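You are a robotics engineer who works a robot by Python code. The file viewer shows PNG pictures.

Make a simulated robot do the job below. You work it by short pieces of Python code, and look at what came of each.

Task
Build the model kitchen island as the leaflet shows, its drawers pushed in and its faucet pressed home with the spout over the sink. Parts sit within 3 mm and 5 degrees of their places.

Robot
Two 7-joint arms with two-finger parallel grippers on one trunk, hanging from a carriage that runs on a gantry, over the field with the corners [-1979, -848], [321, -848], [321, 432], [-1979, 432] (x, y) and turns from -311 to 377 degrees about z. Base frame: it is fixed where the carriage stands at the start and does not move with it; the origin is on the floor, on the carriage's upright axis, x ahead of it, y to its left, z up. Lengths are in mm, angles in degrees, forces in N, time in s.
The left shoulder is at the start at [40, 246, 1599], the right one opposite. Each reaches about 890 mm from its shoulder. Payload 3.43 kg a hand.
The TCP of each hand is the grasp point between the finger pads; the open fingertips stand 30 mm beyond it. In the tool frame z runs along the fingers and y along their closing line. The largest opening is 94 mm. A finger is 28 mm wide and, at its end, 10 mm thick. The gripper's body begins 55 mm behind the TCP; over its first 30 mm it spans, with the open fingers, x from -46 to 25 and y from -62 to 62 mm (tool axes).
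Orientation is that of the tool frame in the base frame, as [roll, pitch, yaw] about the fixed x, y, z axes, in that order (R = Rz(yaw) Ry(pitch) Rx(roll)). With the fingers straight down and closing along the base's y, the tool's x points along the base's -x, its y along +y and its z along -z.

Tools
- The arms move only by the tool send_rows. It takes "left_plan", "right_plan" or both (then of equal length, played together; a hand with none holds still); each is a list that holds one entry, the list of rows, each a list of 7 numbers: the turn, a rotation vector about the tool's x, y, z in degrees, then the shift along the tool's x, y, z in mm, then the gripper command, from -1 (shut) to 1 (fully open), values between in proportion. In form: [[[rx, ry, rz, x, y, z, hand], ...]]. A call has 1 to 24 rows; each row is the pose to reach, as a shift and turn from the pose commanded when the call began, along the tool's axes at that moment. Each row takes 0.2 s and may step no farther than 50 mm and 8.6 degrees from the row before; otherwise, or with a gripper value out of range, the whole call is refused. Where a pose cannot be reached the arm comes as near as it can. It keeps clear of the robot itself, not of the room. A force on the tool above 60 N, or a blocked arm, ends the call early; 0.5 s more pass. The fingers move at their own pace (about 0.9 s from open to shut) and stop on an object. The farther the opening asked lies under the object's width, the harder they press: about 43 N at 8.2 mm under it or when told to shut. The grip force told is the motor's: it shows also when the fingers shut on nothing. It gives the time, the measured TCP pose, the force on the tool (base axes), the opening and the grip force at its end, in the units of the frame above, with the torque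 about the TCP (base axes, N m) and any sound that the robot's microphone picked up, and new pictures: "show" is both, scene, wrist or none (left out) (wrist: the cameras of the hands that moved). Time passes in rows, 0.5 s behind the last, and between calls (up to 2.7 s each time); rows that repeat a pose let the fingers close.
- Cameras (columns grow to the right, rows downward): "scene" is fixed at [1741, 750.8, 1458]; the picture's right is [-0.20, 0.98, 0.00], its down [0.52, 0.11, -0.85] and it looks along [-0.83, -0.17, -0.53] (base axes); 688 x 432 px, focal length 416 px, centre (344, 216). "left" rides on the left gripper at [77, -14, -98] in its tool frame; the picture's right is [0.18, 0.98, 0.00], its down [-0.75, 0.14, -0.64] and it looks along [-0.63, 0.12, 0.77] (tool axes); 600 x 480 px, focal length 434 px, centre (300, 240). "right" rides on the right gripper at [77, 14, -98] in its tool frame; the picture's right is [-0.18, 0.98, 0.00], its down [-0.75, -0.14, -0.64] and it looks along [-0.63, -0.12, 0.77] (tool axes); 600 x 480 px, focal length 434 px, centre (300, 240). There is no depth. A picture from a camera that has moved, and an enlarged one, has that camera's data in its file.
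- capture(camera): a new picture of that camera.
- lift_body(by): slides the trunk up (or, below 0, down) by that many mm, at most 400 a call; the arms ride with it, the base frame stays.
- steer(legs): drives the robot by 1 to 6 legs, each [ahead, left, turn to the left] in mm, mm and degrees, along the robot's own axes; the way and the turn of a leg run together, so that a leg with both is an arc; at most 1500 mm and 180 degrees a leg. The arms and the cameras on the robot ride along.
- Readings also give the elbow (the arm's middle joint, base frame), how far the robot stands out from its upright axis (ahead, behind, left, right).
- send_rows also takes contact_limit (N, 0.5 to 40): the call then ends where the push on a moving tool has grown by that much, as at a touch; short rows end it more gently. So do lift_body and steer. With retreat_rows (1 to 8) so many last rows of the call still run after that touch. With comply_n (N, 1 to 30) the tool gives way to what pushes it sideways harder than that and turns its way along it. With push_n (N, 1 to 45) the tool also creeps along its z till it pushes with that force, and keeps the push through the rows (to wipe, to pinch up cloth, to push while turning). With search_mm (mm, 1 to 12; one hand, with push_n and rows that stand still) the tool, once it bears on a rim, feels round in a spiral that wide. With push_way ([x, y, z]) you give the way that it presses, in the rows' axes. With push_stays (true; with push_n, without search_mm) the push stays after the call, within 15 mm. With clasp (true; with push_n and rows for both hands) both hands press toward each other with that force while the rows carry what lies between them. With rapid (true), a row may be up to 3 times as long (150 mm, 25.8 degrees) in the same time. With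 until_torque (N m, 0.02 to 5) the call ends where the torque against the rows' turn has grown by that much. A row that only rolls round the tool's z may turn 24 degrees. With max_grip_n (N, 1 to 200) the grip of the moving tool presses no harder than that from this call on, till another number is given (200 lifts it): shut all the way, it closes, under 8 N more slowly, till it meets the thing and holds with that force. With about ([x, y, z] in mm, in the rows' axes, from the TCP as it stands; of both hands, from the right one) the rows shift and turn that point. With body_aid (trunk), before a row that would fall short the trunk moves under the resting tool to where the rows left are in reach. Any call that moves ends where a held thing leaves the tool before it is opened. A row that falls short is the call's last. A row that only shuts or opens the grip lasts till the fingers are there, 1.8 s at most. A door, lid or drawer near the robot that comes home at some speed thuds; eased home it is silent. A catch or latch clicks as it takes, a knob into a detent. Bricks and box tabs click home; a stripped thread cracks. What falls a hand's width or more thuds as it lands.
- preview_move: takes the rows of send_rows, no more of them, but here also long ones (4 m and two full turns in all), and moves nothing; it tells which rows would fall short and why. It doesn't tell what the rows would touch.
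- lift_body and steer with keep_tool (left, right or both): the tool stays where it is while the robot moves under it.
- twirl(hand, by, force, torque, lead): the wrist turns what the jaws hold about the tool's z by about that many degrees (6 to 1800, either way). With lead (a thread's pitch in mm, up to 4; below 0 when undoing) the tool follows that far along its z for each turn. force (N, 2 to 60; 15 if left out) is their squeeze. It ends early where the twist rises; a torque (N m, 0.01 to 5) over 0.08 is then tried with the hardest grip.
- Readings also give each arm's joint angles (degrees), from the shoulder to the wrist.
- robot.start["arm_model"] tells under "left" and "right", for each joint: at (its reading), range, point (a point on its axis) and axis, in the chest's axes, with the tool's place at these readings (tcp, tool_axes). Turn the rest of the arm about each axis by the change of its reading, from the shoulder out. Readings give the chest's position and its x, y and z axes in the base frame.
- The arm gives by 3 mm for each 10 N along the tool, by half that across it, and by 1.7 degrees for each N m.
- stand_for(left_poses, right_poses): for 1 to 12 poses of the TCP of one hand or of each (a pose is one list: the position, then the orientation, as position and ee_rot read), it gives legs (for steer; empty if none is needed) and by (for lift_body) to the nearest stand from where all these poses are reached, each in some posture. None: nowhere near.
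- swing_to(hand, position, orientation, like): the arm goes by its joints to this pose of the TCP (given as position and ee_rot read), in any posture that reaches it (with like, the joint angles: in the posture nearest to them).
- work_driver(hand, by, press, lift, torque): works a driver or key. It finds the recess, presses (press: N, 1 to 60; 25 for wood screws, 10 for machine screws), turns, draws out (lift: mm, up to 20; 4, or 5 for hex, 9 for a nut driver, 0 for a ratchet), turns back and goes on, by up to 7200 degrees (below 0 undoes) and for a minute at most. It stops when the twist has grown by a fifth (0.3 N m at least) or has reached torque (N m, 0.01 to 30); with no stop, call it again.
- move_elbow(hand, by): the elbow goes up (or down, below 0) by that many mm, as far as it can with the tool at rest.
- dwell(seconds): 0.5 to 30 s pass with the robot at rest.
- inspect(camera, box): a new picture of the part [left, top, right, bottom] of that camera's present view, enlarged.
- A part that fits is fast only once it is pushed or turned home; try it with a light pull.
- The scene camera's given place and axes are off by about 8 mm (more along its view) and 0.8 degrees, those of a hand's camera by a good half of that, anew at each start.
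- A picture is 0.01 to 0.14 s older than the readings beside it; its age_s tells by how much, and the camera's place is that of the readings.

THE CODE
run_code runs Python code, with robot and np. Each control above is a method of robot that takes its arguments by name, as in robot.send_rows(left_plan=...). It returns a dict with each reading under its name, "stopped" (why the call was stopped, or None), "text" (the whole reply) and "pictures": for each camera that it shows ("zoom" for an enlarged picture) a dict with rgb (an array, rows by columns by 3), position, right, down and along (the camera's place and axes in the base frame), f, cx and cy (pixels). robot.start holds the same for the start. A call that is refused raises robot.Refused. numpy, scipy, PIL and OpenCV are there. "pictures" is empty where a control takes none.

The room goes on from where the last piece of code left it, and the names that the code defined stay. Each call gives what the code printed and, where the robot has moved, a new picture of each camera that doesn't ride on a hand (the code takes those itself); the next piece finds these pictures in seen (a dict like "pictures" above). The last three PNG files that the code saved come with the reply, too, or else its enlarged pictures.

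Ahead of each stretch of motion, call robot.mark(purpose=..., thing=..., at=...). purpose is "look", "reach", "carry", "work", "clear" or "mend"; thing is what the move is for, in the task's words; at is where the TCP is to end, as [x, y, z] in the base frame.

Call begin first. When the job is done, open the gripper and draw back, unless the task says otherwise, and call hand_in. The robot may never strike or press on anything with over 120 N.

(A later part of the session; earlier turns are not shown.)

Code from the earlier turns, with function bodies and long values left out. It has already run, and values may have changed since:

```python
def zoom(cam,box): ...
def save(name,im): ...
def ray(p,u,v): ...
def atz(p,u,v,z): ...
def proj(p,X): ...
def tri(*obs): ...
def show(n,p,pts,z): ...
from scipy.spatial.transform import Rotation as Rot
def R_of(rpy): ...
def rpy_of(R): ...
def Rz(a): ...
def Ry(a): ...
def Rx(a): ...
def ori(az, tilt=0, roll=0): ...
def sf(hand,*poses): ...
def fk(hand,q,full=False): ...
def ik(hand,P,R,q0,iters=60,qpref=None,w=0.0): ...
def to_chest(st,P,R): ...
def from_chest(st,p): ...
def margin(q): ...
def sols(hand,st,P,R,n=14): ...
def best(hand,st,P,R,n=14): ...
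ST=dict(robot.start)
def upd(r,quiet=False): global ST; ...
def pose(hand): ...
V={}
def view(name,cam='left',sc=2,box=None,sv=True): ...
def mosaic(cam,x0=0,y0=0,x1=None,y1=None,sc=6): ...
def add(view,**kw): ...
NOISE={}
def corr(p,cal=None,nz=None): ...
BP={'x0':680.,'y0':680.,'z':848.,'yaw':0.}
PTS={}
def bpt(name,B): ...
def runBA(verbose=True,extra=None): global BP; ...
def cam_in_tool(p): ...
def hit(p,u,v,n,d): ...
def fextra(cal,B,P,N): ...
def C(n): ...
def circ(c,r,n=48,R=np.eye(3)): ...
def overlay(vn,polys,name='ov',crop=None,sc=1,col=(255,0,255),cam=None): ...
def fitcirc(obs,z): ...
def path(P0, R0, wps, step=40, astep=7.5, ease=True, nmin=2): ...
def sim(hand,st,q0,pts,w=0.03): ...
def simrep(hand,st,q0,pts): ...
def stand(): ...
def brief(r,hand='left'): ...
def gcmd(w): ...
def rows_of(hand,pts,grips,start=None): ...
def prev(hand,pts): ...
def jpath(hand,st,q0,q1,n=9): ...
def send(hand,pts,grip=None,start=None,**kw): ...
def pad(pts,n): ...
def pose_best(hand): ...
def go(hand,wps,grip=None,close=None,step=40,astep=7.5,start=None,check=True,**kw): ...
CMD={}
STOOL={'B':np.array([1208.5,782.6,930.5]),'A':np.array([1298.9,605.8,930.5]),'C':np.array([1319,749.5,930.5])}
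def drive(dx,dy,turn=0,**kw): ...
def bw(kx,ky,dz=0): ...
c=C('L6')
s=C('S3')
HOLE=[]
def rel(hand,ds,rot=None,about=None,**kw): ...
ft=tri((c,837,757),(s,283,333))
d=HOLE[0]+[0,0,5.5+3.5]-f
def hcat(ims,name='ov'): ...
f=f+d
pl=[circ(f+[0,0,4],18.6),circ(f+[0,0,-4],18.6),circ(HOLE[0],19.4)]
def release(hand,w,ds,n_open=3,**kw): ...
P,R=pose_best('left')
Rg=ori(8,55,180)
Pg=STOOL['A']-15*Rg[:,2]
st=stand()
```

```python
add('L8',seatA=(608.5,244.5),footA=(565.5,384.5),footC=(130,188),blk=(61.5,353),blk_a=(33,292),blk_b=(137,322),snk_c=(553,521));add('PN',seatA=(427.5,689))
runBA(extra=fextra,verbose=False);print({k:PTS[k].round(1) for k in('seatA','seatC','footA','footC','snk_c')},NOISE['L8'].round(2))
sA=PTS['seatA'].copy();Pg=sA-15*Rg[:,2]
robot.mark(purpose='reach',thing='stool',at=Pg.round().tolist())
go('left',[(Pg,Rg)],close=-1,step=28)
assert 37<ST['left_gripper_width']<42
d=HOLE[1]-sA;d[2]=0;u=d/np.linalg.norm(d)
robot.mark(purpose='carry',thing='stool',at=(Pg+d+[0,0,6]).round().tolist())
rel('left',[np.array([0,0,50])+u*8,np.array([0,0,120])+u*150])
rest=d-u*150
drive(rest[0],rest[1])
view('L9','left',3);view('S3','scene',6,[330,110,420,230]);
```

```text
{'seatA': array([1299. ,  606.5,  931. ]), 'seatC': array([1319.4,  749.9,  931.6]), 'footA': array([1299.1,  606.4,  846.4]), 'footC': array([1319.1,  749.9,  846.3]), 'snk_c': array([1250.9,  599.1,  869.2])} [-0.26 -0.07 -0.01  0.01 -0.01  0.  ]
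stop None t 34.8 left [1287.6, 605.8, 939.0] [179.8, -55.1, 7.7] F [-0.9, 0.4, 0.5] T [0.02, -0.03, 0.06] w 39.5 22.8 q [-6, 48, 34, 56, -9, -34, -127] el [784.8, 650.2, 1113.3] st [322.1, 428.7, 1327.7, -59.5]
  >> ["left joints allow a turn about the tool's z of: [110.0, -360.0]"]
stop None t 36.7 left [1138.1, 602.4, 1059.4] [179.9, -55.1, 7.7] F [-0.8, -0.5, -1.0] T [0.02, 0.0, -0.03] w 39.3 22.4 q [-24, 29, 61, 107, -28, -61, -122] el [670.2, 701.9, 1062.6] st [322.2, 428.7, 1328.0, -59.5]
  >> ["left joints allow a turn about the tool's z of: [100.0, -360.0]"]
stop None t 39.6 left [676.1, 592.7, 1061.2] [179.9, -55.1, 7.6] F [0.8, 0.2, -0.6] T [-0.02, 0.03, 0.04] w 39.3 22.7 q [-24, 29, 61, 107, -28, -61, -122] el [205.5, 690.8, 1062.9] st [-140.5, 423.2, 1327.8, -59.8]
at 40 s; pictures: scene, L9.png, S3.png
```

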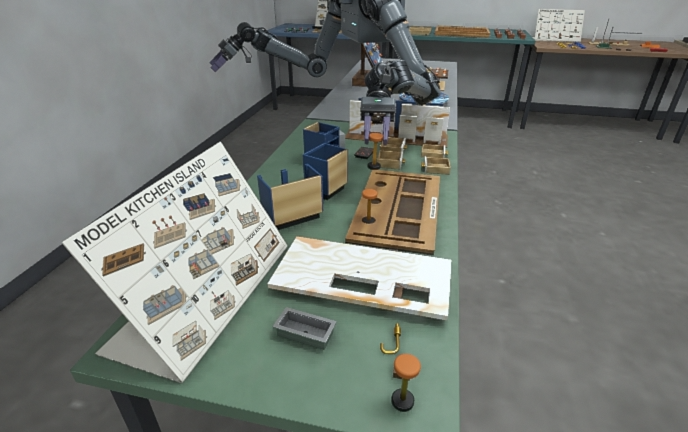

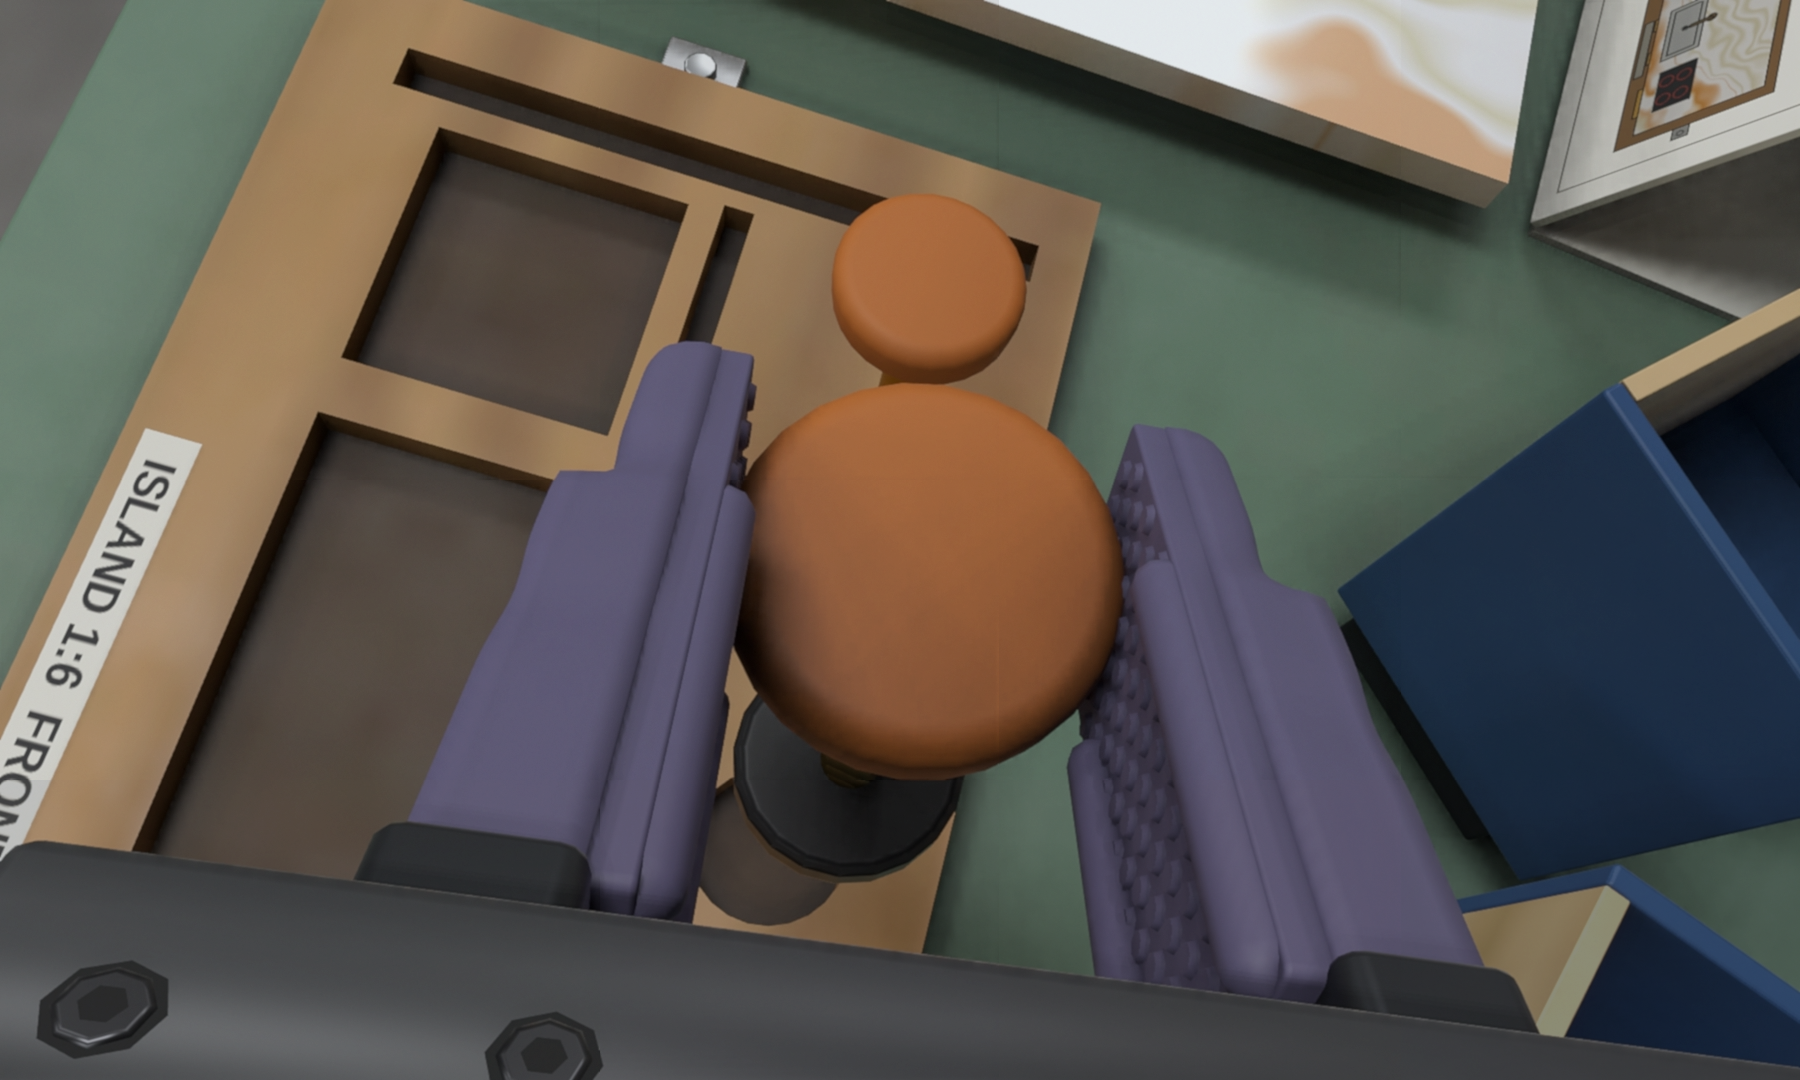

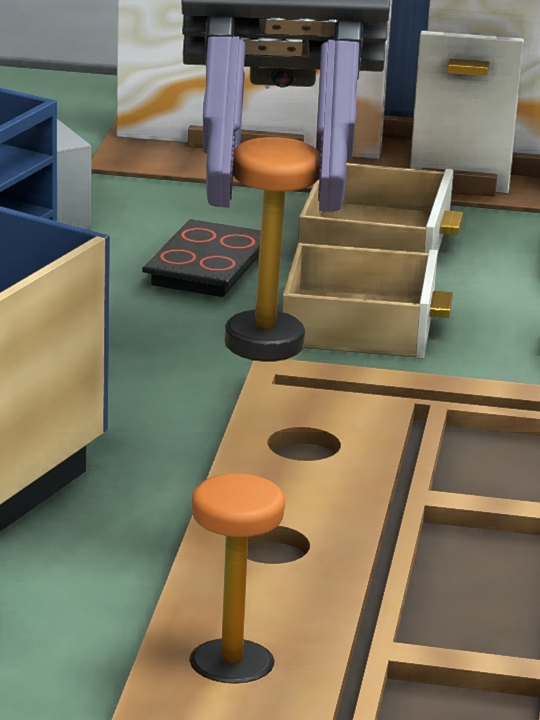

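```python
add('L9',b_EL1_ef=(408,48),b_EL0_ef=(393,83),b_L1_pf=(439,127),b_L0_pf=(341,357),b_L0_pb=(608,435),b_L1_pb=(688,205),b_M1_pf=(318,412),b_S1_sf=(724,205),b_S1_sb=(754,214),b_B1_bb=(1101,204),b_EL1_eb=(1039,246),b_T1_tf=(146,428),b_T1_tb=(202,444),top_a=(1508,183))
runBA(extra=fextra,verbose=False)
def holes():
    zb=BP['z'];return [np.r_[fitcirc([('PM',)+t for t in l],zb)[0],zb] for l in ([(699,840),(742,818),(784,840),(742,863)],[(741,724),(781,705),(820,724),(781,744)],[(777,624),(814,607),(851,624),(814,641)])]
HOLE=holes();print(HOLE,NOISE['L9'].round(2))
c=C('L9');s=C('S3')
ft=tri((c,847,768),(s,265,334.5));se=tri((c,927,580),(s,277,163));print(ft,se)
f=ft[0];d=HOLE[1]+[0,0,5.5+4]-f;print(d)
rel('left',[d],step=35)
view('L7','left',6,[200,190,350,320],sv=False);view('S4','scene',6,[345,150,405,220],sv=False)
f=f+d
pl=[circ(f+[0,0,4],18.6),circ(f+[0,0,-4],18.6),circ(HOLE[1],19.4)]
hcat([overlay('L7',pl,None),overlay('S4',pl,None,sc=2)])
```

```text
[array([800.8       , 599.4       , 856.40761952]), array([691.3       , 599.3       , 856.40761952]), array([581.2       , 599.        , 856.40761952])] [-0.65 -0.35  0.61  0.   -0.04 -0.02]
(array([687.9, 591.4, 967. ]), array([0., 0.])) (array([ 688.1,  593. , 1052.3]), array([0.3, 0.3]))
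[   3.4           7.9        -101.09238048]
stop None t 41.5 left [679.8, 599.2, 958.7] [179.9, -55.1, 7.7] F [-0.4, 0.4, -0.7] T [0.03, 0.02, 0.0] w 39.3 21.9 q [-30, 30, 48, 97, -8, -48, -126] el [195.3, 715.0, 1068.8] st [-143.2, 423.7, 1328.0, -59.8]
  >> ["left joints allow a turn about the tool's z of: [90.0, -360.0]"]
at 42 s; pictures: scene, ov.png
```

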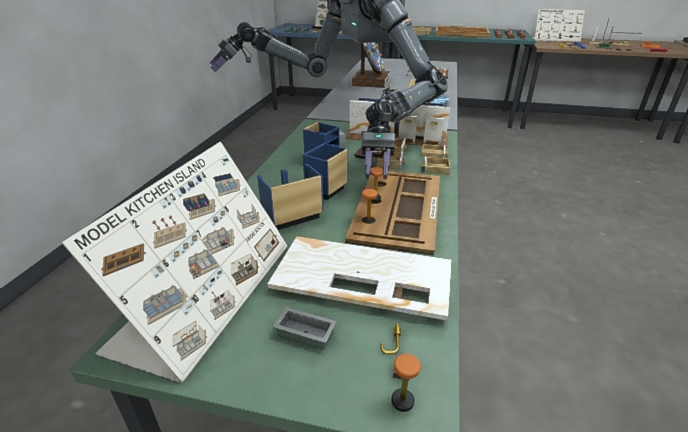

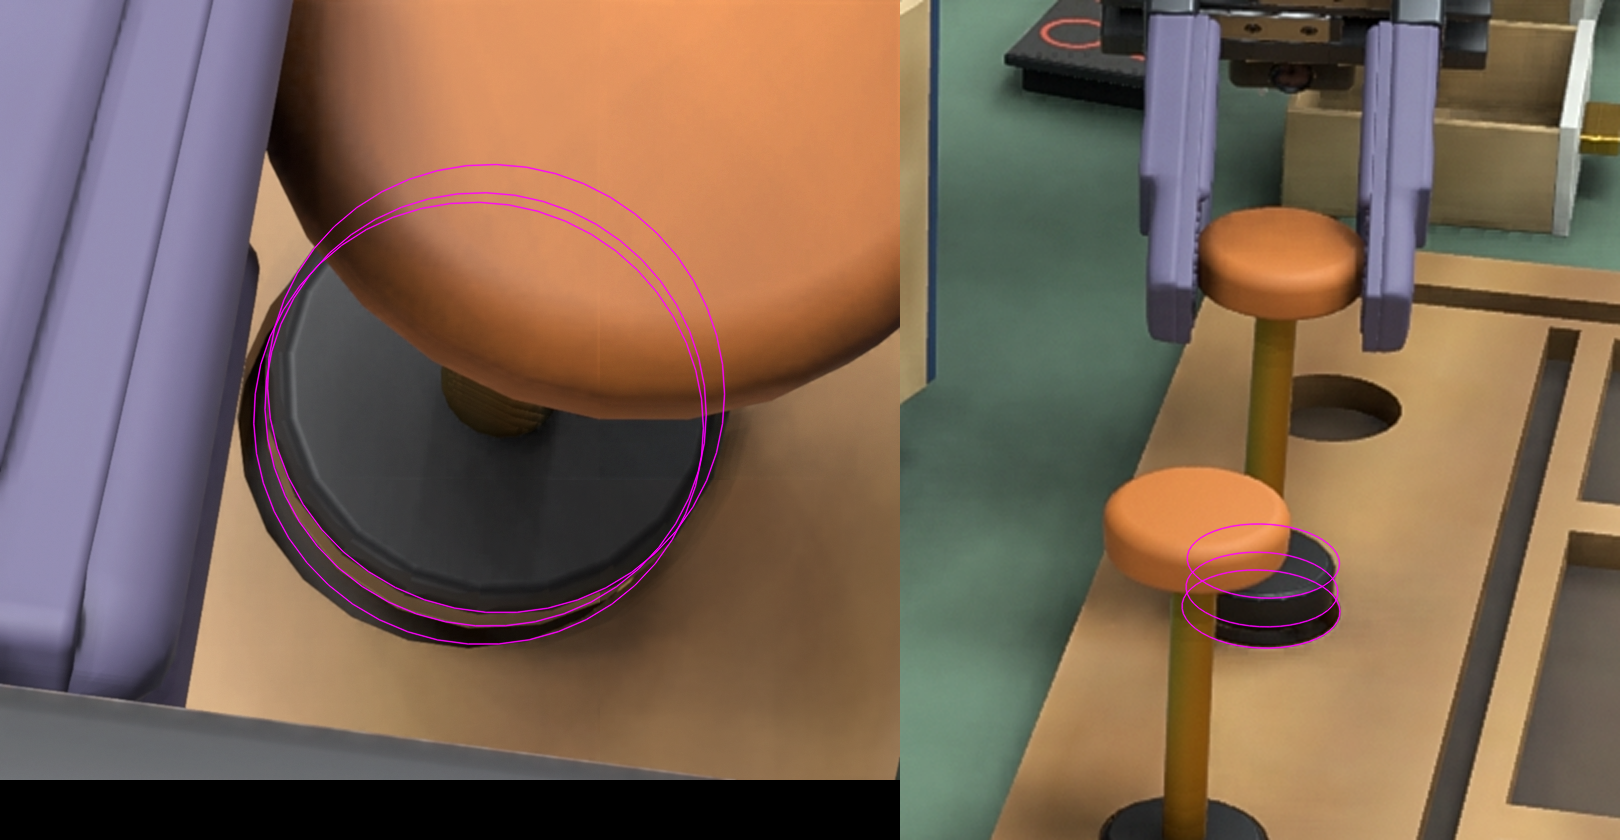

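```python
rel('left',[[-0.2,1.4,-2],[-0.2,1.4,-16.3]],step=5,contact_limit=4)
view('S4','scene',6,[345,150,405,220],sv=False);view('L7','left',3,[150,100,450,340],sv=False)
hcat([V['L7']['rgb'],overlay('S4',[circ(HOLE[1],19.4)],None,sc=2)])
```

```text
stop stopped in row 5 (left hand): the force on the tool changed by as much as was asked; the commanded pose now lies on the row's line, as far along as the tool got t 43.2 left [680.7, 601.3, 945.2] [179.9, -55.1, 7.6] F [0.8, 0.2, 0.6] T [0.02, -0.03, 0.0] w 39.3 22.7 q [-30, 30, 46, 95, -6, -47, -126] el [191.1, 717.3, 1072.5] st [-143.1, 423.7, 1328.0, -59.8]
  >> ["left joints allow a turn about the tool's z of: [90.0, -360.0]", "stopped in row 5 (left hand): the force on the tool changed by as much as was asked; the commanded pose now lies on the row's line, as far along as the tool got"]
at 43 s; pictures: scene, ov.png
```

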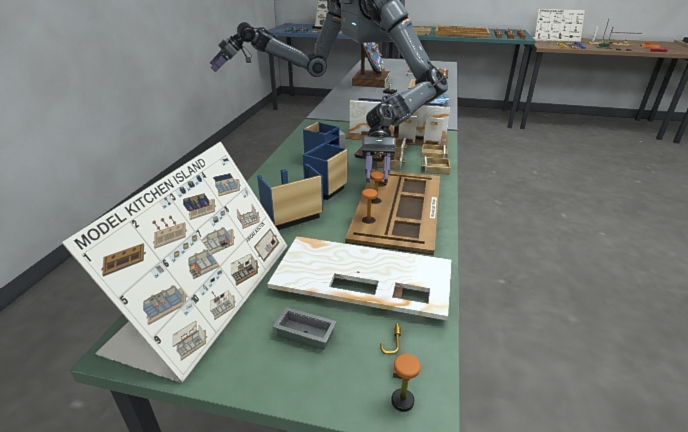

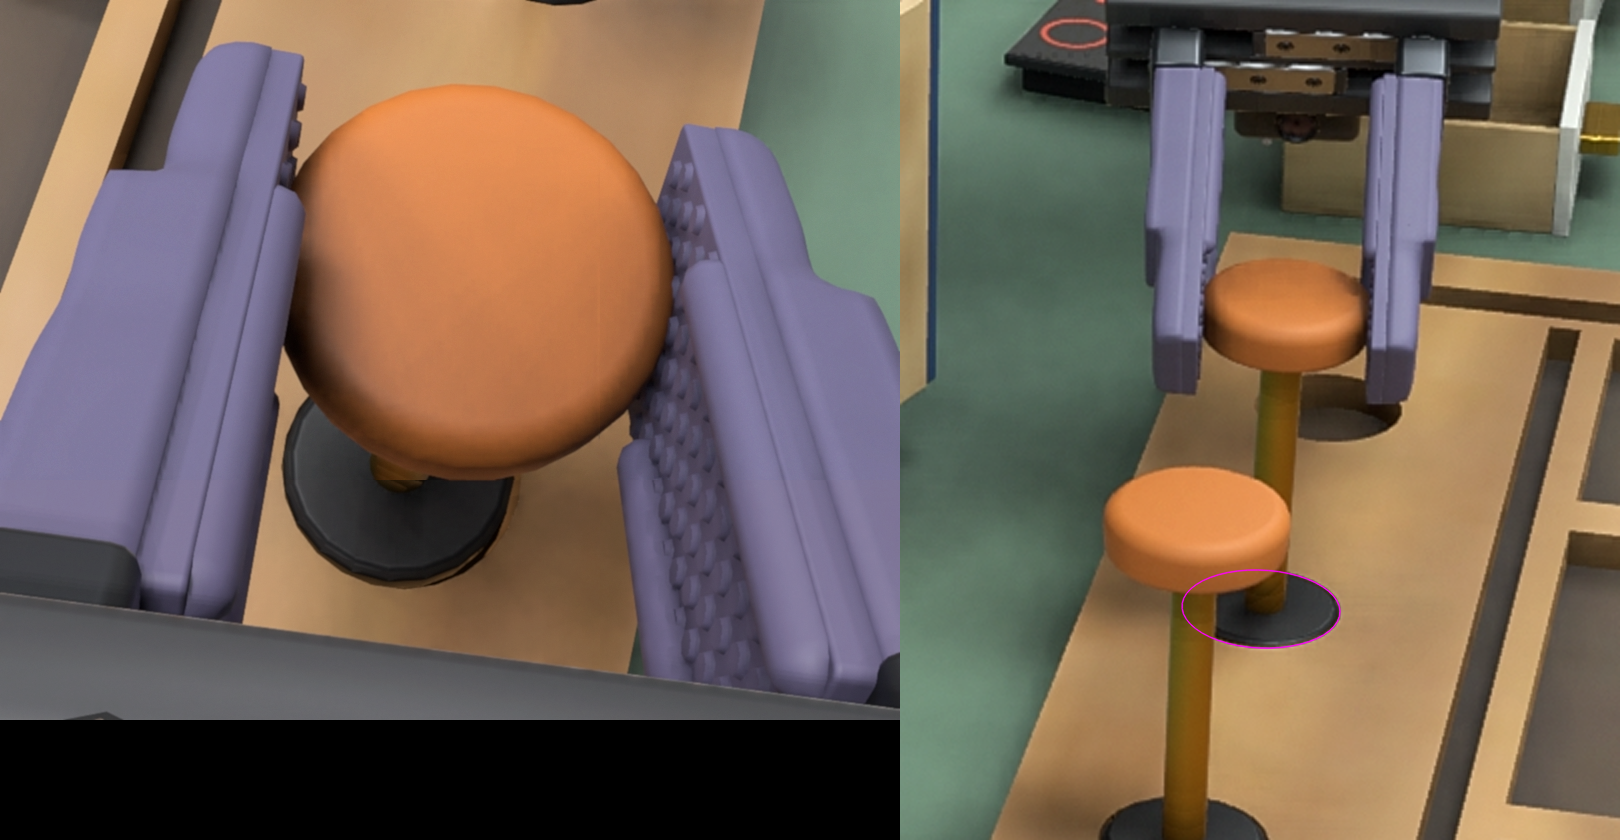

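```python
P,R=pose_best('left')
robot.mark(purpose='clear',thing='stool',at=(P+[0,0,60]).round().tolist())
release('left',66,[[0,0,60]])
Rg=ori(15,55,180);sC=PTS['seatC'].copy();Pg=sC-15*Rg[:,2]
robot.mark(purpose='reach',thing='stool',at=Pg.round().tolist())
st=stand();drive(320.5-st[0],429-st[1])
go('left',[(Pg-55*Rg[:,2]+[0,0,10],Rg)])
view('L10','left',2);
simrep('left',stand(),ST['left_joint angles'],path(*pose('left'),[(Pg,Rg)]))
```

```text
stop None t 44.9 left [678.8, 600.7, 1004.4] [179.9, -55.1, 7.7] F [0.0, 0.8, -0.1] T [0.0, 0.0, -0.01] w 66.1 0.2 q [-30, 30, 54, 102, -16, -53, -122] el [195.1, 716.0, 1075.4] st [-143.2, 423.7, 1328.0, -59.8]
  >> ["left joints allow a turn about the tool's z of: [90.0, -360.0]"]
stop None t 47.9 left [1141.7, 612.1, 1005.2] [179.9, -55.2, 7.9] F [0.0, -0.4, 0.8] T [0.0, 0.03, 0.0] w 66.1 0.0 q [-30, 30, 54, 102, -16, -53, -122] el [653.1, 725.3, 1076.9] st [321.7, 429.0, 1327.4, -59.4]
stop None t 50.1 left [1261.1, 735.0, 979.8] [-179.6, -54.7, 14.8] F [0.0, 0.6, 1.4] T [-0.01, -0.02, -0.03] w 66.1 0.1 q [-21, 47, 54, 61, -16, -37, -126] el [753.9, 702.6, 1122.4] st [321.5, 428.9, 1327.2, -59.4]
  >> ["left joints allow a turn about the tool's z of: [110.0, -360.0]"]
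  n 3 maxerr 0.1 minmargin 29 minelbow 1129 [  -2   57   39   31  -12  -21 -131] [ 816.  655. 1158.]
at 50 s; pictures: scene, L10.png
```

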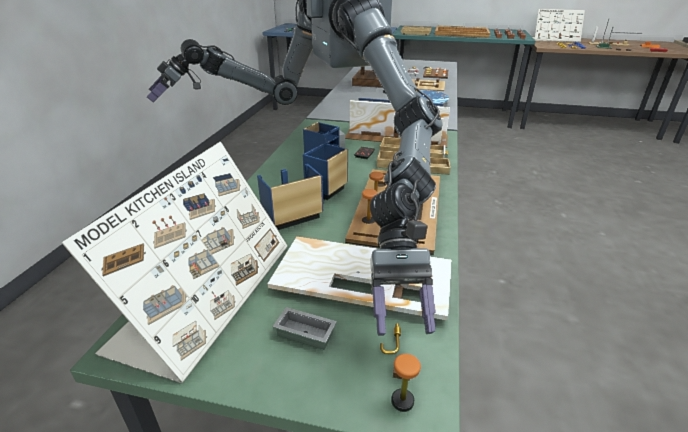

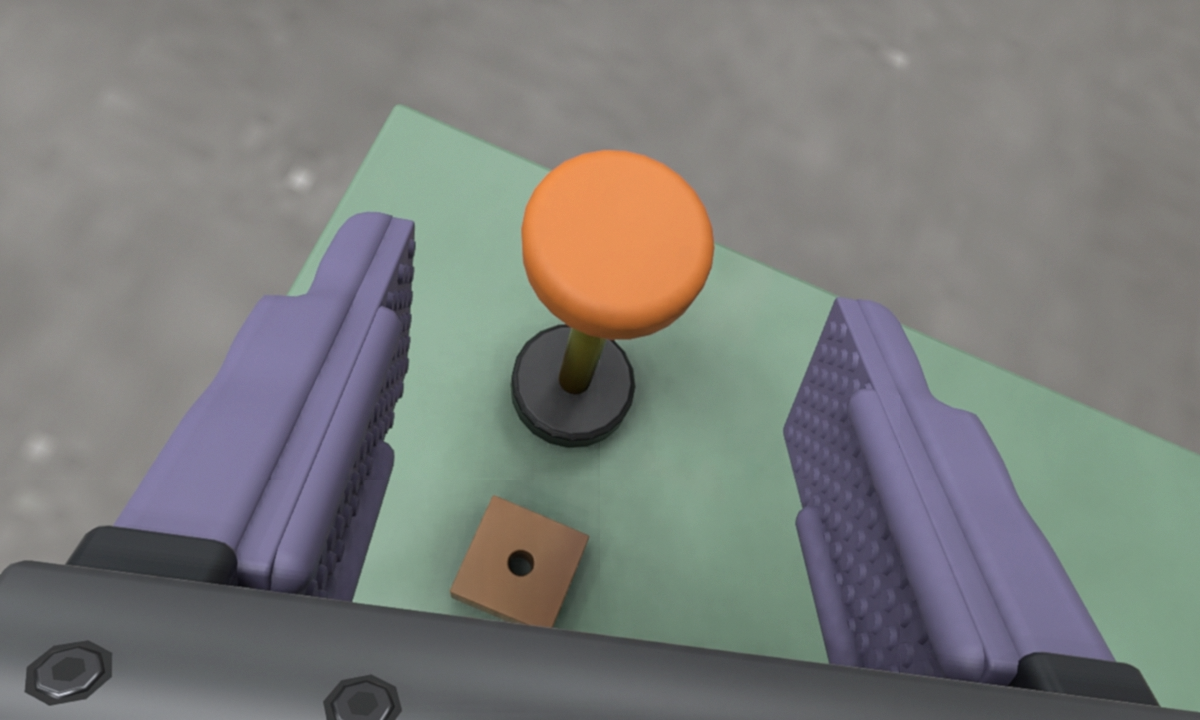

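```python
add('L10',seatC=(618,244),footC=(573.5,385),blk=(520.5,563),blk_a=(494,496),blk_b=(589,536))
runBA(extra=fextra,verbose=False);print(PTS['seatC'].round(1),NOISE['L10'].round(2))
def nzworld(n):
    return np.array(C(n)['position'])-np.array(corr(V[n],nz=np.zeros(6))['position'])
sC=PTS['seatC'].copy();Pg=sC-15*Rg[:,2]
robot.mark(purpose='reach',thing='stool',at=Pg.round().tolist())
go('left',[(Pg,Rg)],close=-1,step=28)
assert 37<ST['left_gripper_width']<42
HOLE=holes()
d=HOLE[2]-sC;d[2]=0;u=d/np.linalg.norm(d)
robot.mark(purpose='carry',thing='stool',at=(Pg+d+[0,0,6]).round().tolist())
rel('left',[np.array([0,0,55])+u*8,np.array([0,0,120])+u*140])
assert ST['left_elbow'][2]>1060
rest=d-u*140
drive(rest[0]+3,rest[1]+6)
view('L11','left',3);view('S3','scene',6,[330,100,420,220]);
```

```text
[1318.8  750.   931.8] [ 0.44 -0.22  0.13  0.01  0.03 -0.01]
stop None t 52.8 left [1310.0, 745.3, 941.9] [179.6, -55.3, 15.1] F [-0.3, -0.1, 0.3] T [0.0, 0.0, 0.02] w 39.5 23.1 q [-1, 58, 38, 29, -11, -20, -131] el [819.3, 650.8, 1163.6] st [321.6, 428.9, 1327.2, -59.4]
  >> ["left joints allow a turn about the tool's z of: [170.0, -360.0]"]
stop None t 54.7 left [1171.9, 717.9, 1063.5] [179.7, -55.3, 15.1] F [-0.5, 0.2, 0.1] T [-0.04, 0.03, 0.02] w 39.5 23.8 q [-29, 34, 71, 94, -31, -54, -119] el [678.8, 732.4, 1093.9] st [321.7, 428.9, 1327.3, -59.4]
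  >> ["left joints allow a turn about the tool's z of: [90.0, -360.0]"]
stop None t 58.4 left [575.6, 600.4, 1061.9] [179.6, -55.2, 14.8] F [0.2, 0.4, -0.1] T [0.0, 0.04, 0.02] w 39.5 23.2 q [-29, 34, 70, 94, -31, -54, -119] el [83.1, 618.2, 1095.1] st [-276.5, 316.6, 1328.5, -59.9]
at 58 s; pictures: scene, L11.png, S3.png
```

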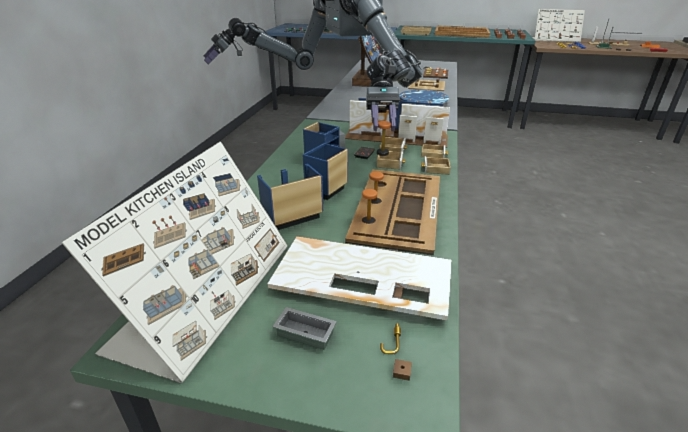

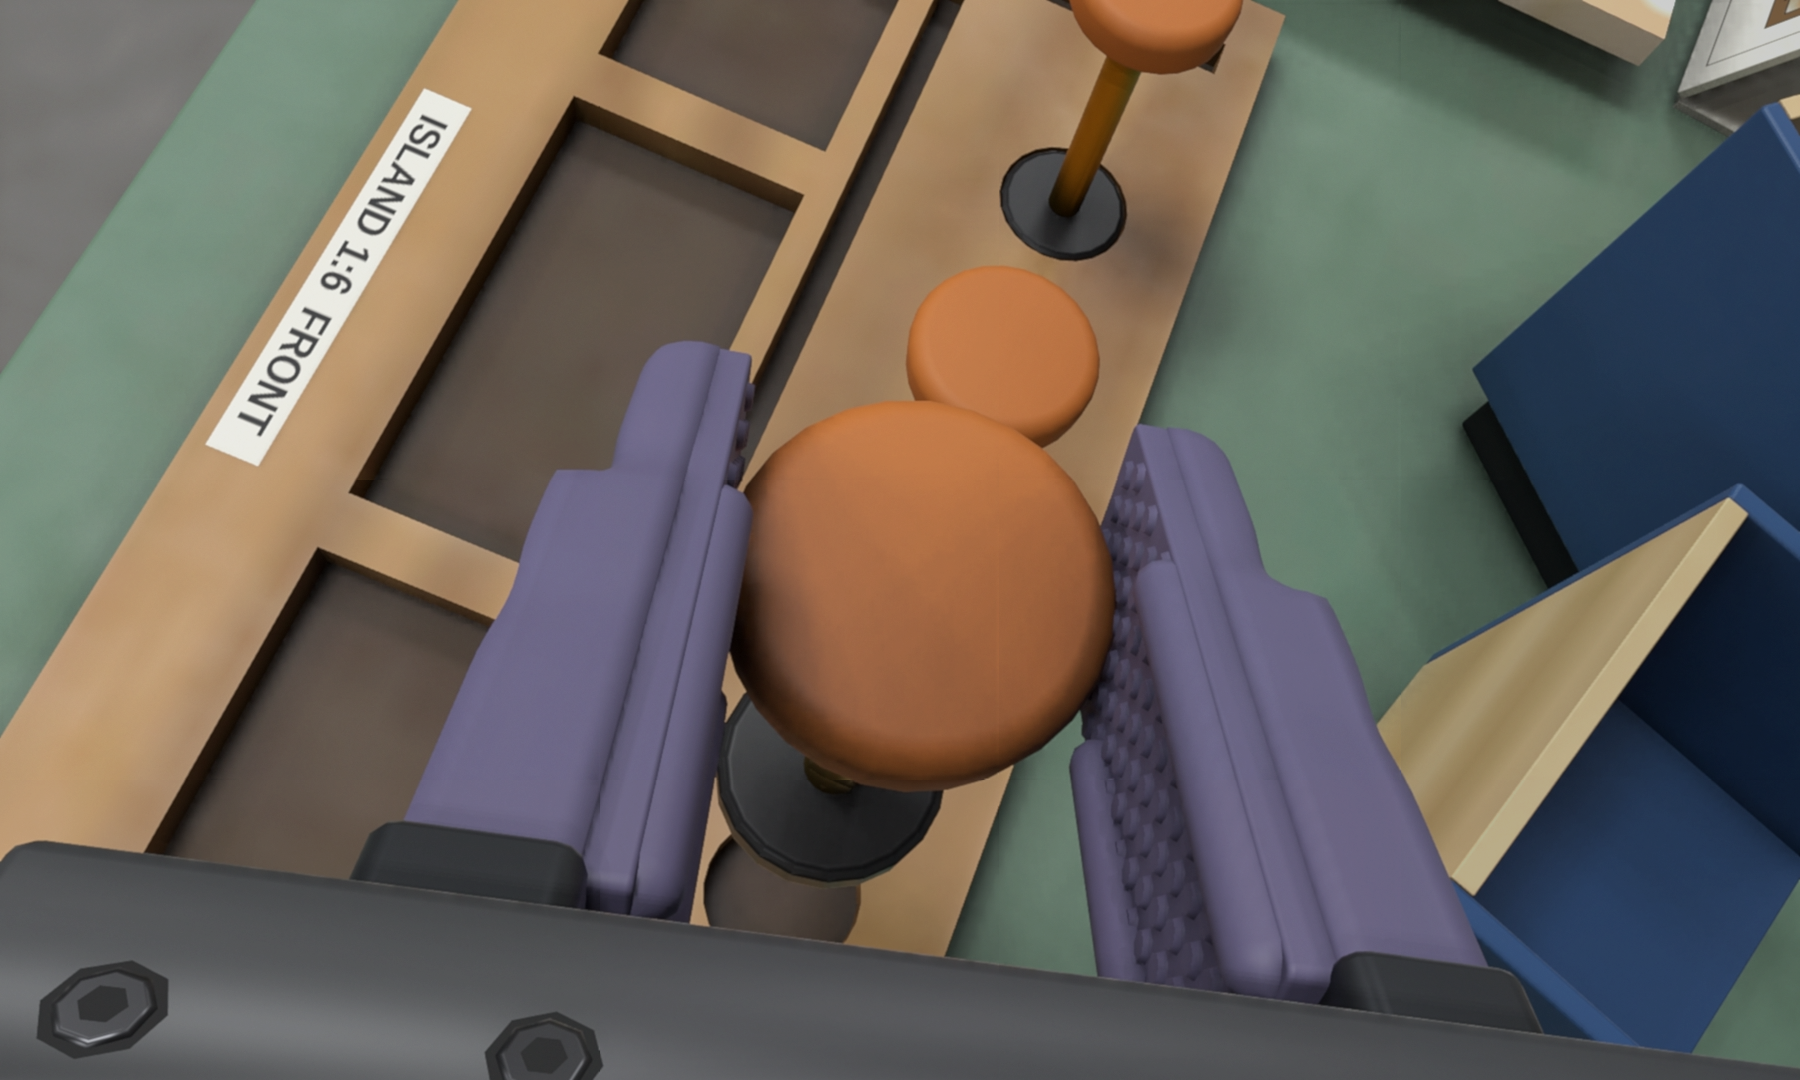

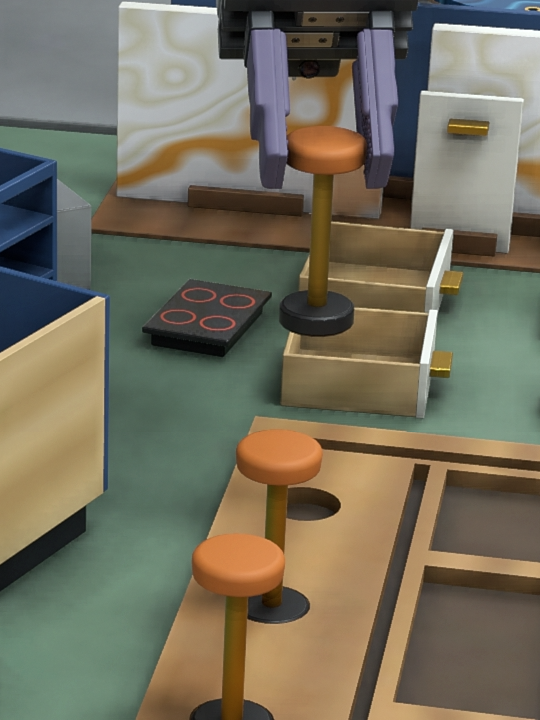

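```python
add('L11',b_L0_pf=(598,53),b_L0_pb=(826,151),b_M1_pf=(574,96),b_M1_pb=(804,194),b_M0_pf=(349,492),b_R1_pf=(318,547),b_B1_bb=(1285,15),b_T1_tf=(425,89),b_T1_tb=(471,108),b_T0_tf=(205,444),b_T0_tb=(258,466),oc_b=(1738,484))
runBA(extra=fextra,verbose=False)
HOLE=holes();print(HOLE,NOISE['L11'].round(2))
c=C('L11');s=C('S3')
ft=tri((c,829,773),(s,316.5,314));se=tri((c,918,595),(s,327,150));print(ft,se)
f=ft[0];d=HOLE[2]+[0,0,5.5+4]-f;print(d)
rel('left',[d],step=35)
view('L7','left',6,[200,190,350,320],sv=False);view('S4','scene',6,[350,135,410,205],sv=False)
f=f+d
pl=[circ(f+[0,0,4],18.6),circ(f+[0,0,-4],18.6),circ(HOLE[2],19.4)]
hcat([overlay('L7',pl,None),overlay('S4',pl,None,sc=2)])
```

```text
[array([801.        , 599.6       , 856.73605501]), array([691.5       , 599.6       , 856.73605501]), array([581.5       , 599.3       , 856.73605501])] [ 0.49  0.67  0.6  -0.07  0.04 -0.05]
(array([586.7, 601.3, 966.9]), array([0.4, 0.4])) (array([ 586.8,  601.3, 1052.5]), array([0.2, 0.2]))
[  -5.2          -2.         -100.66394499]
stop None t 60.5 left [572.7, 596.4, 963.5] [179.6, -55.2, 14.8] F [0.0, 0.1, -0.3] T [-0.01, 0.03, -0.03] w 39.5 23.0 q [-32, 32, 58, 86, -13, -43, -124] el [66.3, 617.5, 1085.4] st [-276.6, 316.6, 1328.3, -59.9]
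  >> ["left joints allow a turn about the tool's z of: [90.0, -360.0]"]
at 61 s; pictures: scene, ov.png
```

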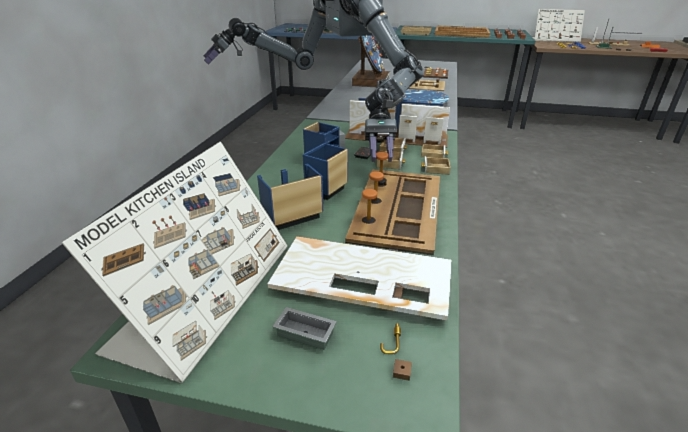

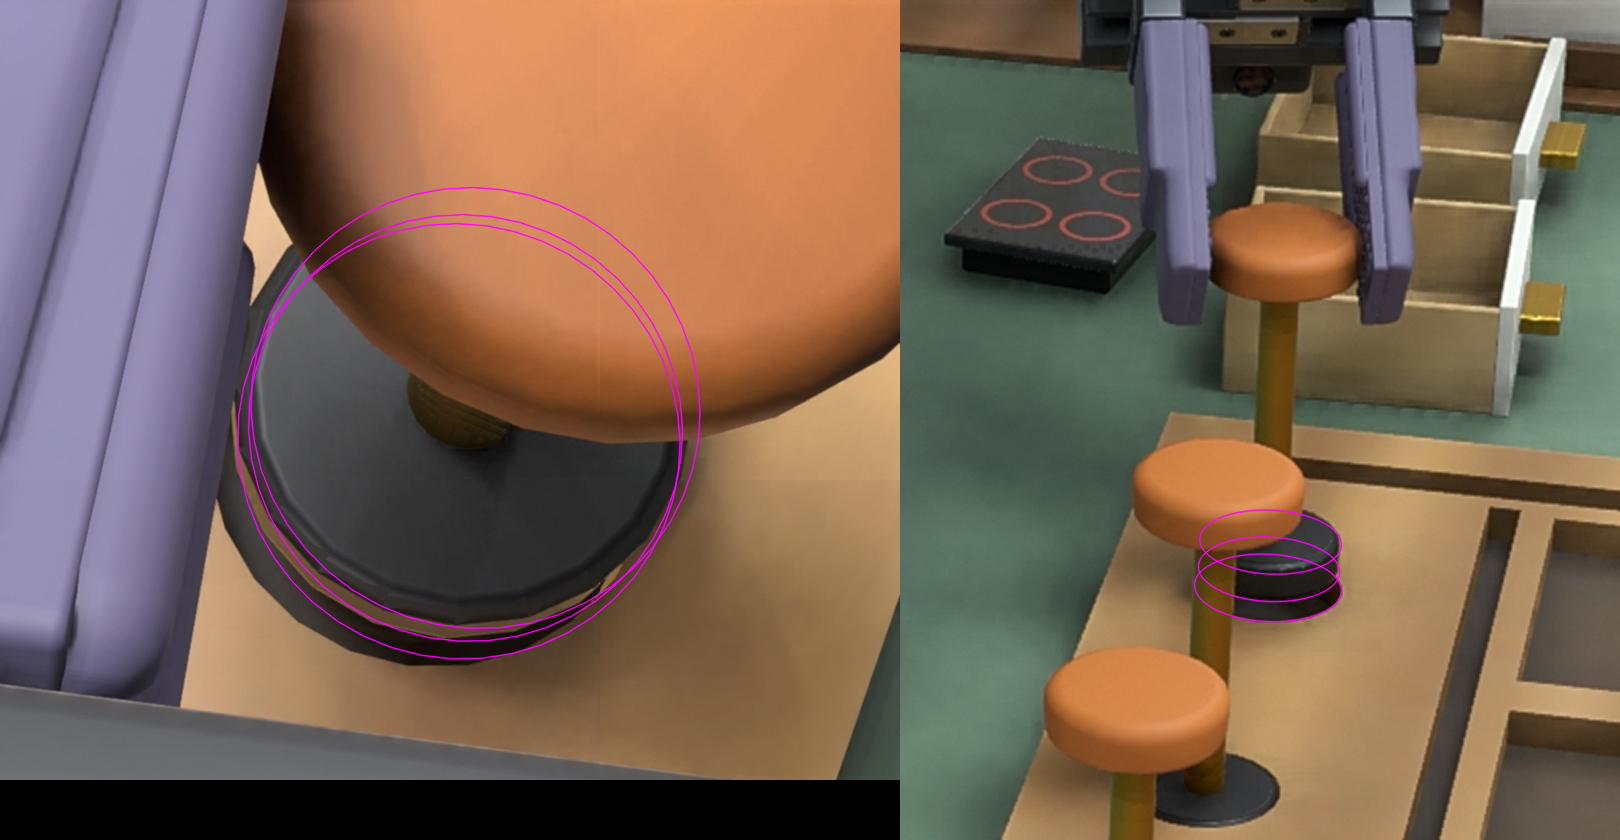

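```python
rel('left',[[-0.7,0.6,-2],[-0.7,0.6,-17]],step=5,contact_limit=4)
view('S4','scene',6,[350,135,410,205],sv=False);view('L7','left',3,[150,100,450,340],sv=False)
hcat([V['L7']['rgb'],overlay('S4',[circ(HOLE[2],19.4)],None,sc=2)])
print({k:PTS[k].round(1) for k in PTS if k[:2] in('sc','oc','dc')})
```

```text
stop None t 61.7 left [571.3, 596.8, 947.5] [179.5, -55.5, 14.7] F [-0.5, -0.6, 3.9] T [-0.02, -0.03, -0.06] w 39.5 23.5 q [-32, 32, 56, 85, -10, -41, -124] el [63.4, 620.7, 1087.0] st [-276.5, 316.8, 1328.4, -59.9]
  >> ["left joints allow a turn about the tool's z of: [90.0, -360.0]"]
{'sc_fl': array([734.1, 409.6, 970.3]), 'sc_bl': array([797.8, 471.1, 974.2]), 'sc_br': array([899.3, 363.8, 974.6]), 'oc_a': array([675.2, 376.7, 973.1]), 'oc_b': array([706.3, 460.7, 974.5]), 'dc_a': array([390.6, 342.1, 973.3]), 'dc_b': array([419.1, 426.5, 973.8]), 'sc_fr': array([835. , 301.2, 974.2])}
at 62 s; pictures: scene, ov.png
```

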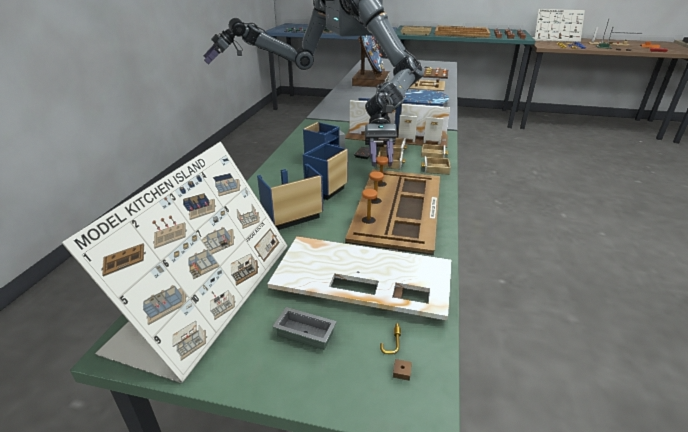

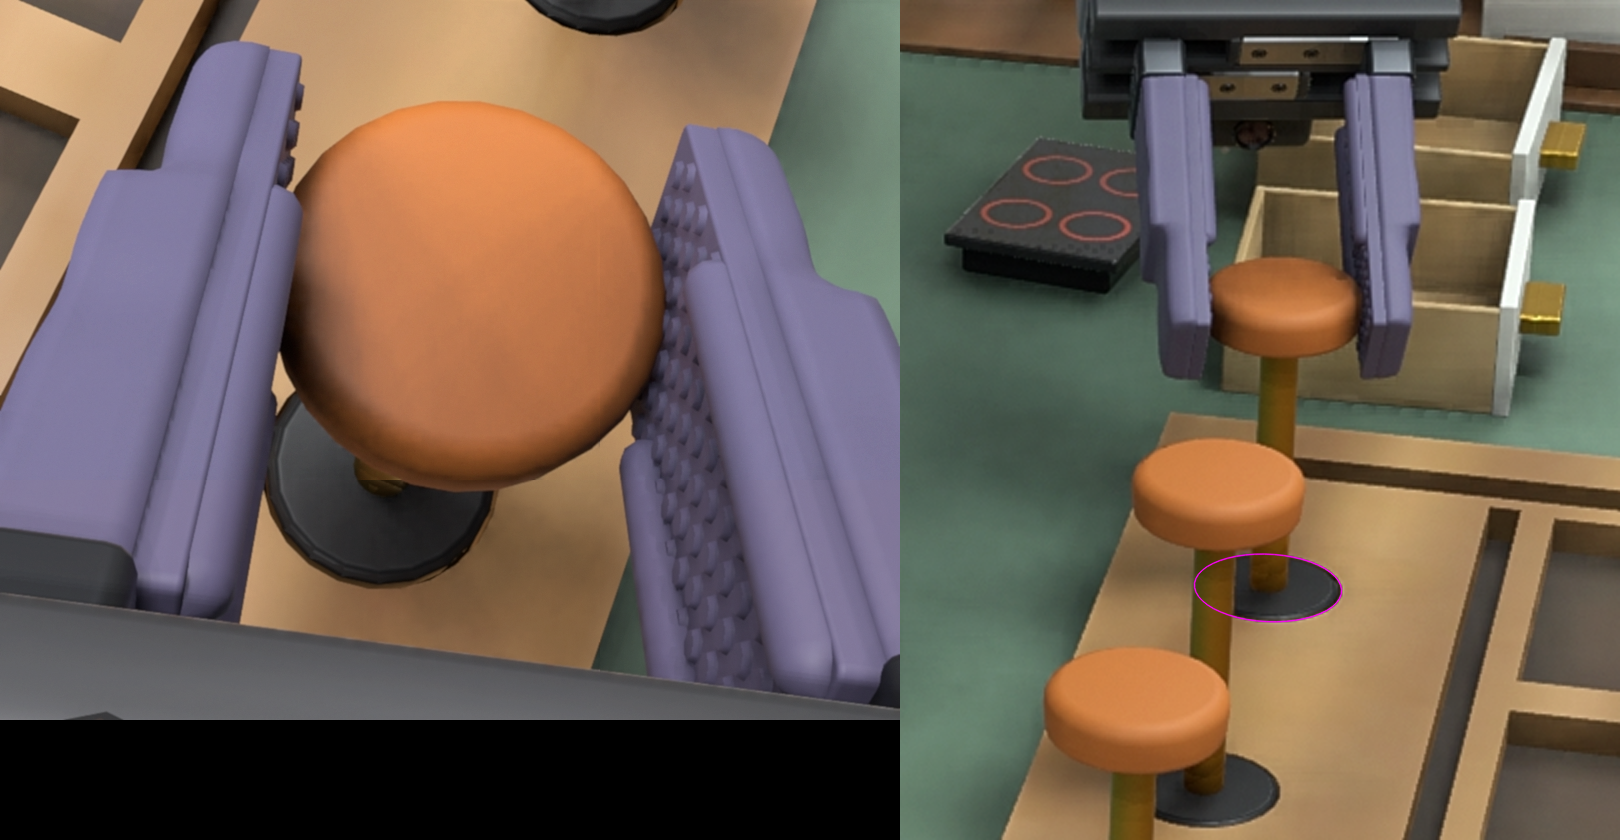

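```python
def az_(v): return np.degrees(np.arctan2(v[1],v[0]))
def uv_(a): return np.array([np.cos(np.radians(a)),np.sin(np.radians(a)),0])
c=C('PM');zt=974.3
oc=[atz(c,*uv,zt) for uv in[(346,449),(497,489),(619,419),(478,379)]]
dc=[atz(c,*uv,zt) for uv in[(348,297),(479,325),(567,281),(440,254)]]
sc=[atz(c,*uv,zt) for uv in[(73,573),(151,654),(464,576),(372,503)]]
for q in (oc,dc,sc): print(np.round(q,1)[:,:2].tolist(),[round(float(np.linalg.norm(q[i]-q[i-1])),1) for i in range(4)],[round(az_(q[i]-q[i-1]),1) for i in range(4)])
st2=[321,120,1490,90]
Go=np.array([655.2,477.5,974]);q=[20,0,0,90,0,-100,70]
q,e=ik('right',*to_chest(st2,Go+[0,0,90],ori(159.7)),[0,5,0,100,0,-100,-70]);print(q.round(),e)
seq=[(Go,ori(159.7)),(Go+[0,0,125],ori(159.7)),([570,663,1100],ori(0)),([570,663,981],ori(0)),([570,663,1060],ori(0)),([847,416,1050],ori(133.6)),([847,416,974],ori(133.6)),([847,416,1100],ori(133.6)),([701,663,1130],ori(0)),([701,663,981],ori(0)),([701,663,1060],ori(0)),([433,330,1050],ori(-18.7)),([433,330,982],ori(-18.7)),([433,330,1110],ori(-18.7)),([821,663,1130],ori(0)),([821,663,989],ori(0))]
Pc,Rc=Go+[0,0,90],ori(159.7)
for P,R in seq:
    print(np.round(P),end='');q=simrep('right',st2,q,path(Pc,Rc,[(P,R)]));Pc,Rc=np.array(P,float),R
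```

```text
[[677.2, 377.2], [705.5, 461.0], [609.6, 498.9], [574.9, 416.1]] [109.5, 88.5, 103.1, 89.8] [np.float64(-20.8), np.float64(71.4), np.float64(158.5), np.float64(-112.7)]
[[474.6, 313.2], [499.5, 396.1], [420.5, 426.6], [393.4, 343.5]] [86.7, 86.5, 84.7, 87.3] [np.float64(-20.5), np.float64(73.3), np.float64(158.9), np.float64(-108.1)]
[[835.4, 301.7], [898.7, 363.4], [798.2, 470.6], [734.3, 408.3]] [146.9, 88.4, 147.0, 89.3] [np.float64(-46.5), np.float64(44.3), np.float64(133.2), np.float64(-135.7)]
[  -8.   -3.   16.  120.   -1. -112.  -85.] 0.0018885643697843684
[655. 478. 974.]  n 4 maxerr 0.2 minmargin 6 minelbow 1151 [-10  -3  16 108  -1 -97 -85] [ 557.  128. 1151.]
[ 655.  478. 1099.]  n 5 maxerr 11.3 minmargin 0 minelbow 1150 [ -10    5    8  124   15 -115  -91] [ 604.  134. 1153.]
[ 570  663 1100]  n 23 maxerr 11.8 minmargin 0 minelbow 1152 [  23    5   -9   89   21 -112   76] [ 592.  319. 1190.]
[570 663 981]  n 5 maxerr 0.2 minmargin 5 minelbow 1182 [ 20   0  -4  73  21 -93  73] [ 565.  304. 1182.]
[ 570  663 1060]  n 4 maxerr 0.1 minmargin 9 minelbow 1182 [  21    3   -8   84   22 -106   75] [ 584.  311. 1185.]
[ 847  416 1050]  n 20 maxerr 0.2 minmargin 5 minelbow 1153 [   8   -6   61  109  -30 -110  -76] [ 561.  224. 1156.]
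[847 416 974]  n 4 maxerr 0.2 minmargin 7 minelbow 1151 [  2  -3  57  98 -30 -98 -71] [ 573.  191. 1151.]
[ 847  416 1100]  n 5 maxerr 12.9 minmargin 0 minelbow 1151 [   2   -2   50  116   -6 -115  -88] [ 580.  191. 1151.]
[ 701  663 1130]  n 20 maxerr 16.0 minmargin 0 minelbow 1152 [  25    8   11   88    6 -114   71] [ 620.  331. 1200.]
[701 663 981]  n 5 maxerr 0.2 minmargin 4 minelbow 1189 [ 22   5  13  70   6 -92  70] [ 606.  313. 1189.]
[ 701  663 1060]  n 4 maxerr 0.3 minmargin 11 minelbow 1189 [  22    7   12   81    6 -104   71] [ 612.  317. 1191.]
[ 433  330 1050]  n 12 maxerr 0.0 minmargin 5 minelbow 1151 [ -21   22  -40  134   10 -105  144] [ 676.   68. 1181.]
[433 330 982]  n 3 maxerr 0.3 minmargin 12 minelbow 1182 [-23  21 -39 124  10 -93 141] [ 669.   56. 1182.]
[ 433  330 1110]  n 5 maxerr 1.2 minmargin 0 minelbow 1173 [ -22   16  -35  142    0 -115  147] [ 644.   62. 1173.]
[ 821  663 1130]  n 14 maxerr 35.9 minmargin 0 minelbow 1151 [  32   13   27   76  -12 -110   72] [ 657.  355. 1226.]
[821 663 989]  n 5 maxerr 0.3 minmargin 7 minelbow 1216 [ 28  14  24  57 -11 -89  73] [ 664.  339. 1218.]
at 62 s; pictures: none, as the robot has not moved
```

```python
def seqcheck(hand,st,seq,q0,verbose=False):
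    P,R=seq[0];q,e=ik(hand,*to_chest(st,P,R),q0);mm=margin(q);me=e;ez=2000;q1=q.copy()
    for P2,R2 in seq[1:]:
        o=sim(hand,st,q,path(P,R,[(P2,R2)],step=60,astep=20,ease=False));q=o[-1][3];P,R=P2,R2
        me=max(me,max(t[0] for t in o));mm=min(mm,min(t[1] for t in o));ez=min(ez,min(t[2][2] for t in o))
        if verbose: print('   ',np.round(P2),q.round().astype(int),round(min(t[1] for t in o)),round(max(t[0] for t in o),1),o[-1][2].round())
    return round(me,1),round(mm),round(ez),q1.round().astype(int).tolist()
seq=[(Go+[0,0,90],ori(159.7))]+seq
for cy in (170,230):
    for zc in (1540,1580):
        for hd in (80,90):
            print(cy,zc,hd,seqcheck('right',[321,cy,zc,hd],seq,[0,15,0,100,0,-100,-70]))
```

```text
170 1540 80 (np.float64(0.2), 0, 1200, [-11, -2, 6, 115, -3, -103, -83])
170 1540 90 (np.float64(0.2), 0, 1200, [-18, -6, 17, 121, 0, -102, -88])
170 1580 80 (np.float64(0.3), 0, 1240, [-12, -2, 6, 109, -3, -97, -83])
170 1580 90 (np.float64(0.3), 0, 1240, [-18, -6, 17, 115, 0, -96, -88])
230 1540 80 (np.float64(0.3), 0, 1200, [-21, -4, 9, 123, -2, -101, -87])
230 1540 90 (np.float64(0.3), 0, 1201, [-27, -10, 20, 128, 2, -99, -93])
230 1580 80 (np.float64(0.3), 0, 1240, [-22, -4, 9, 117, -3, -95, -87])
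230 1580 90 (np.float64(0.3), 0, 1241, [-27, -11, 20, 122, 0, -93, -93])
at 62 s; pictures: none, as the robot has not moved
```

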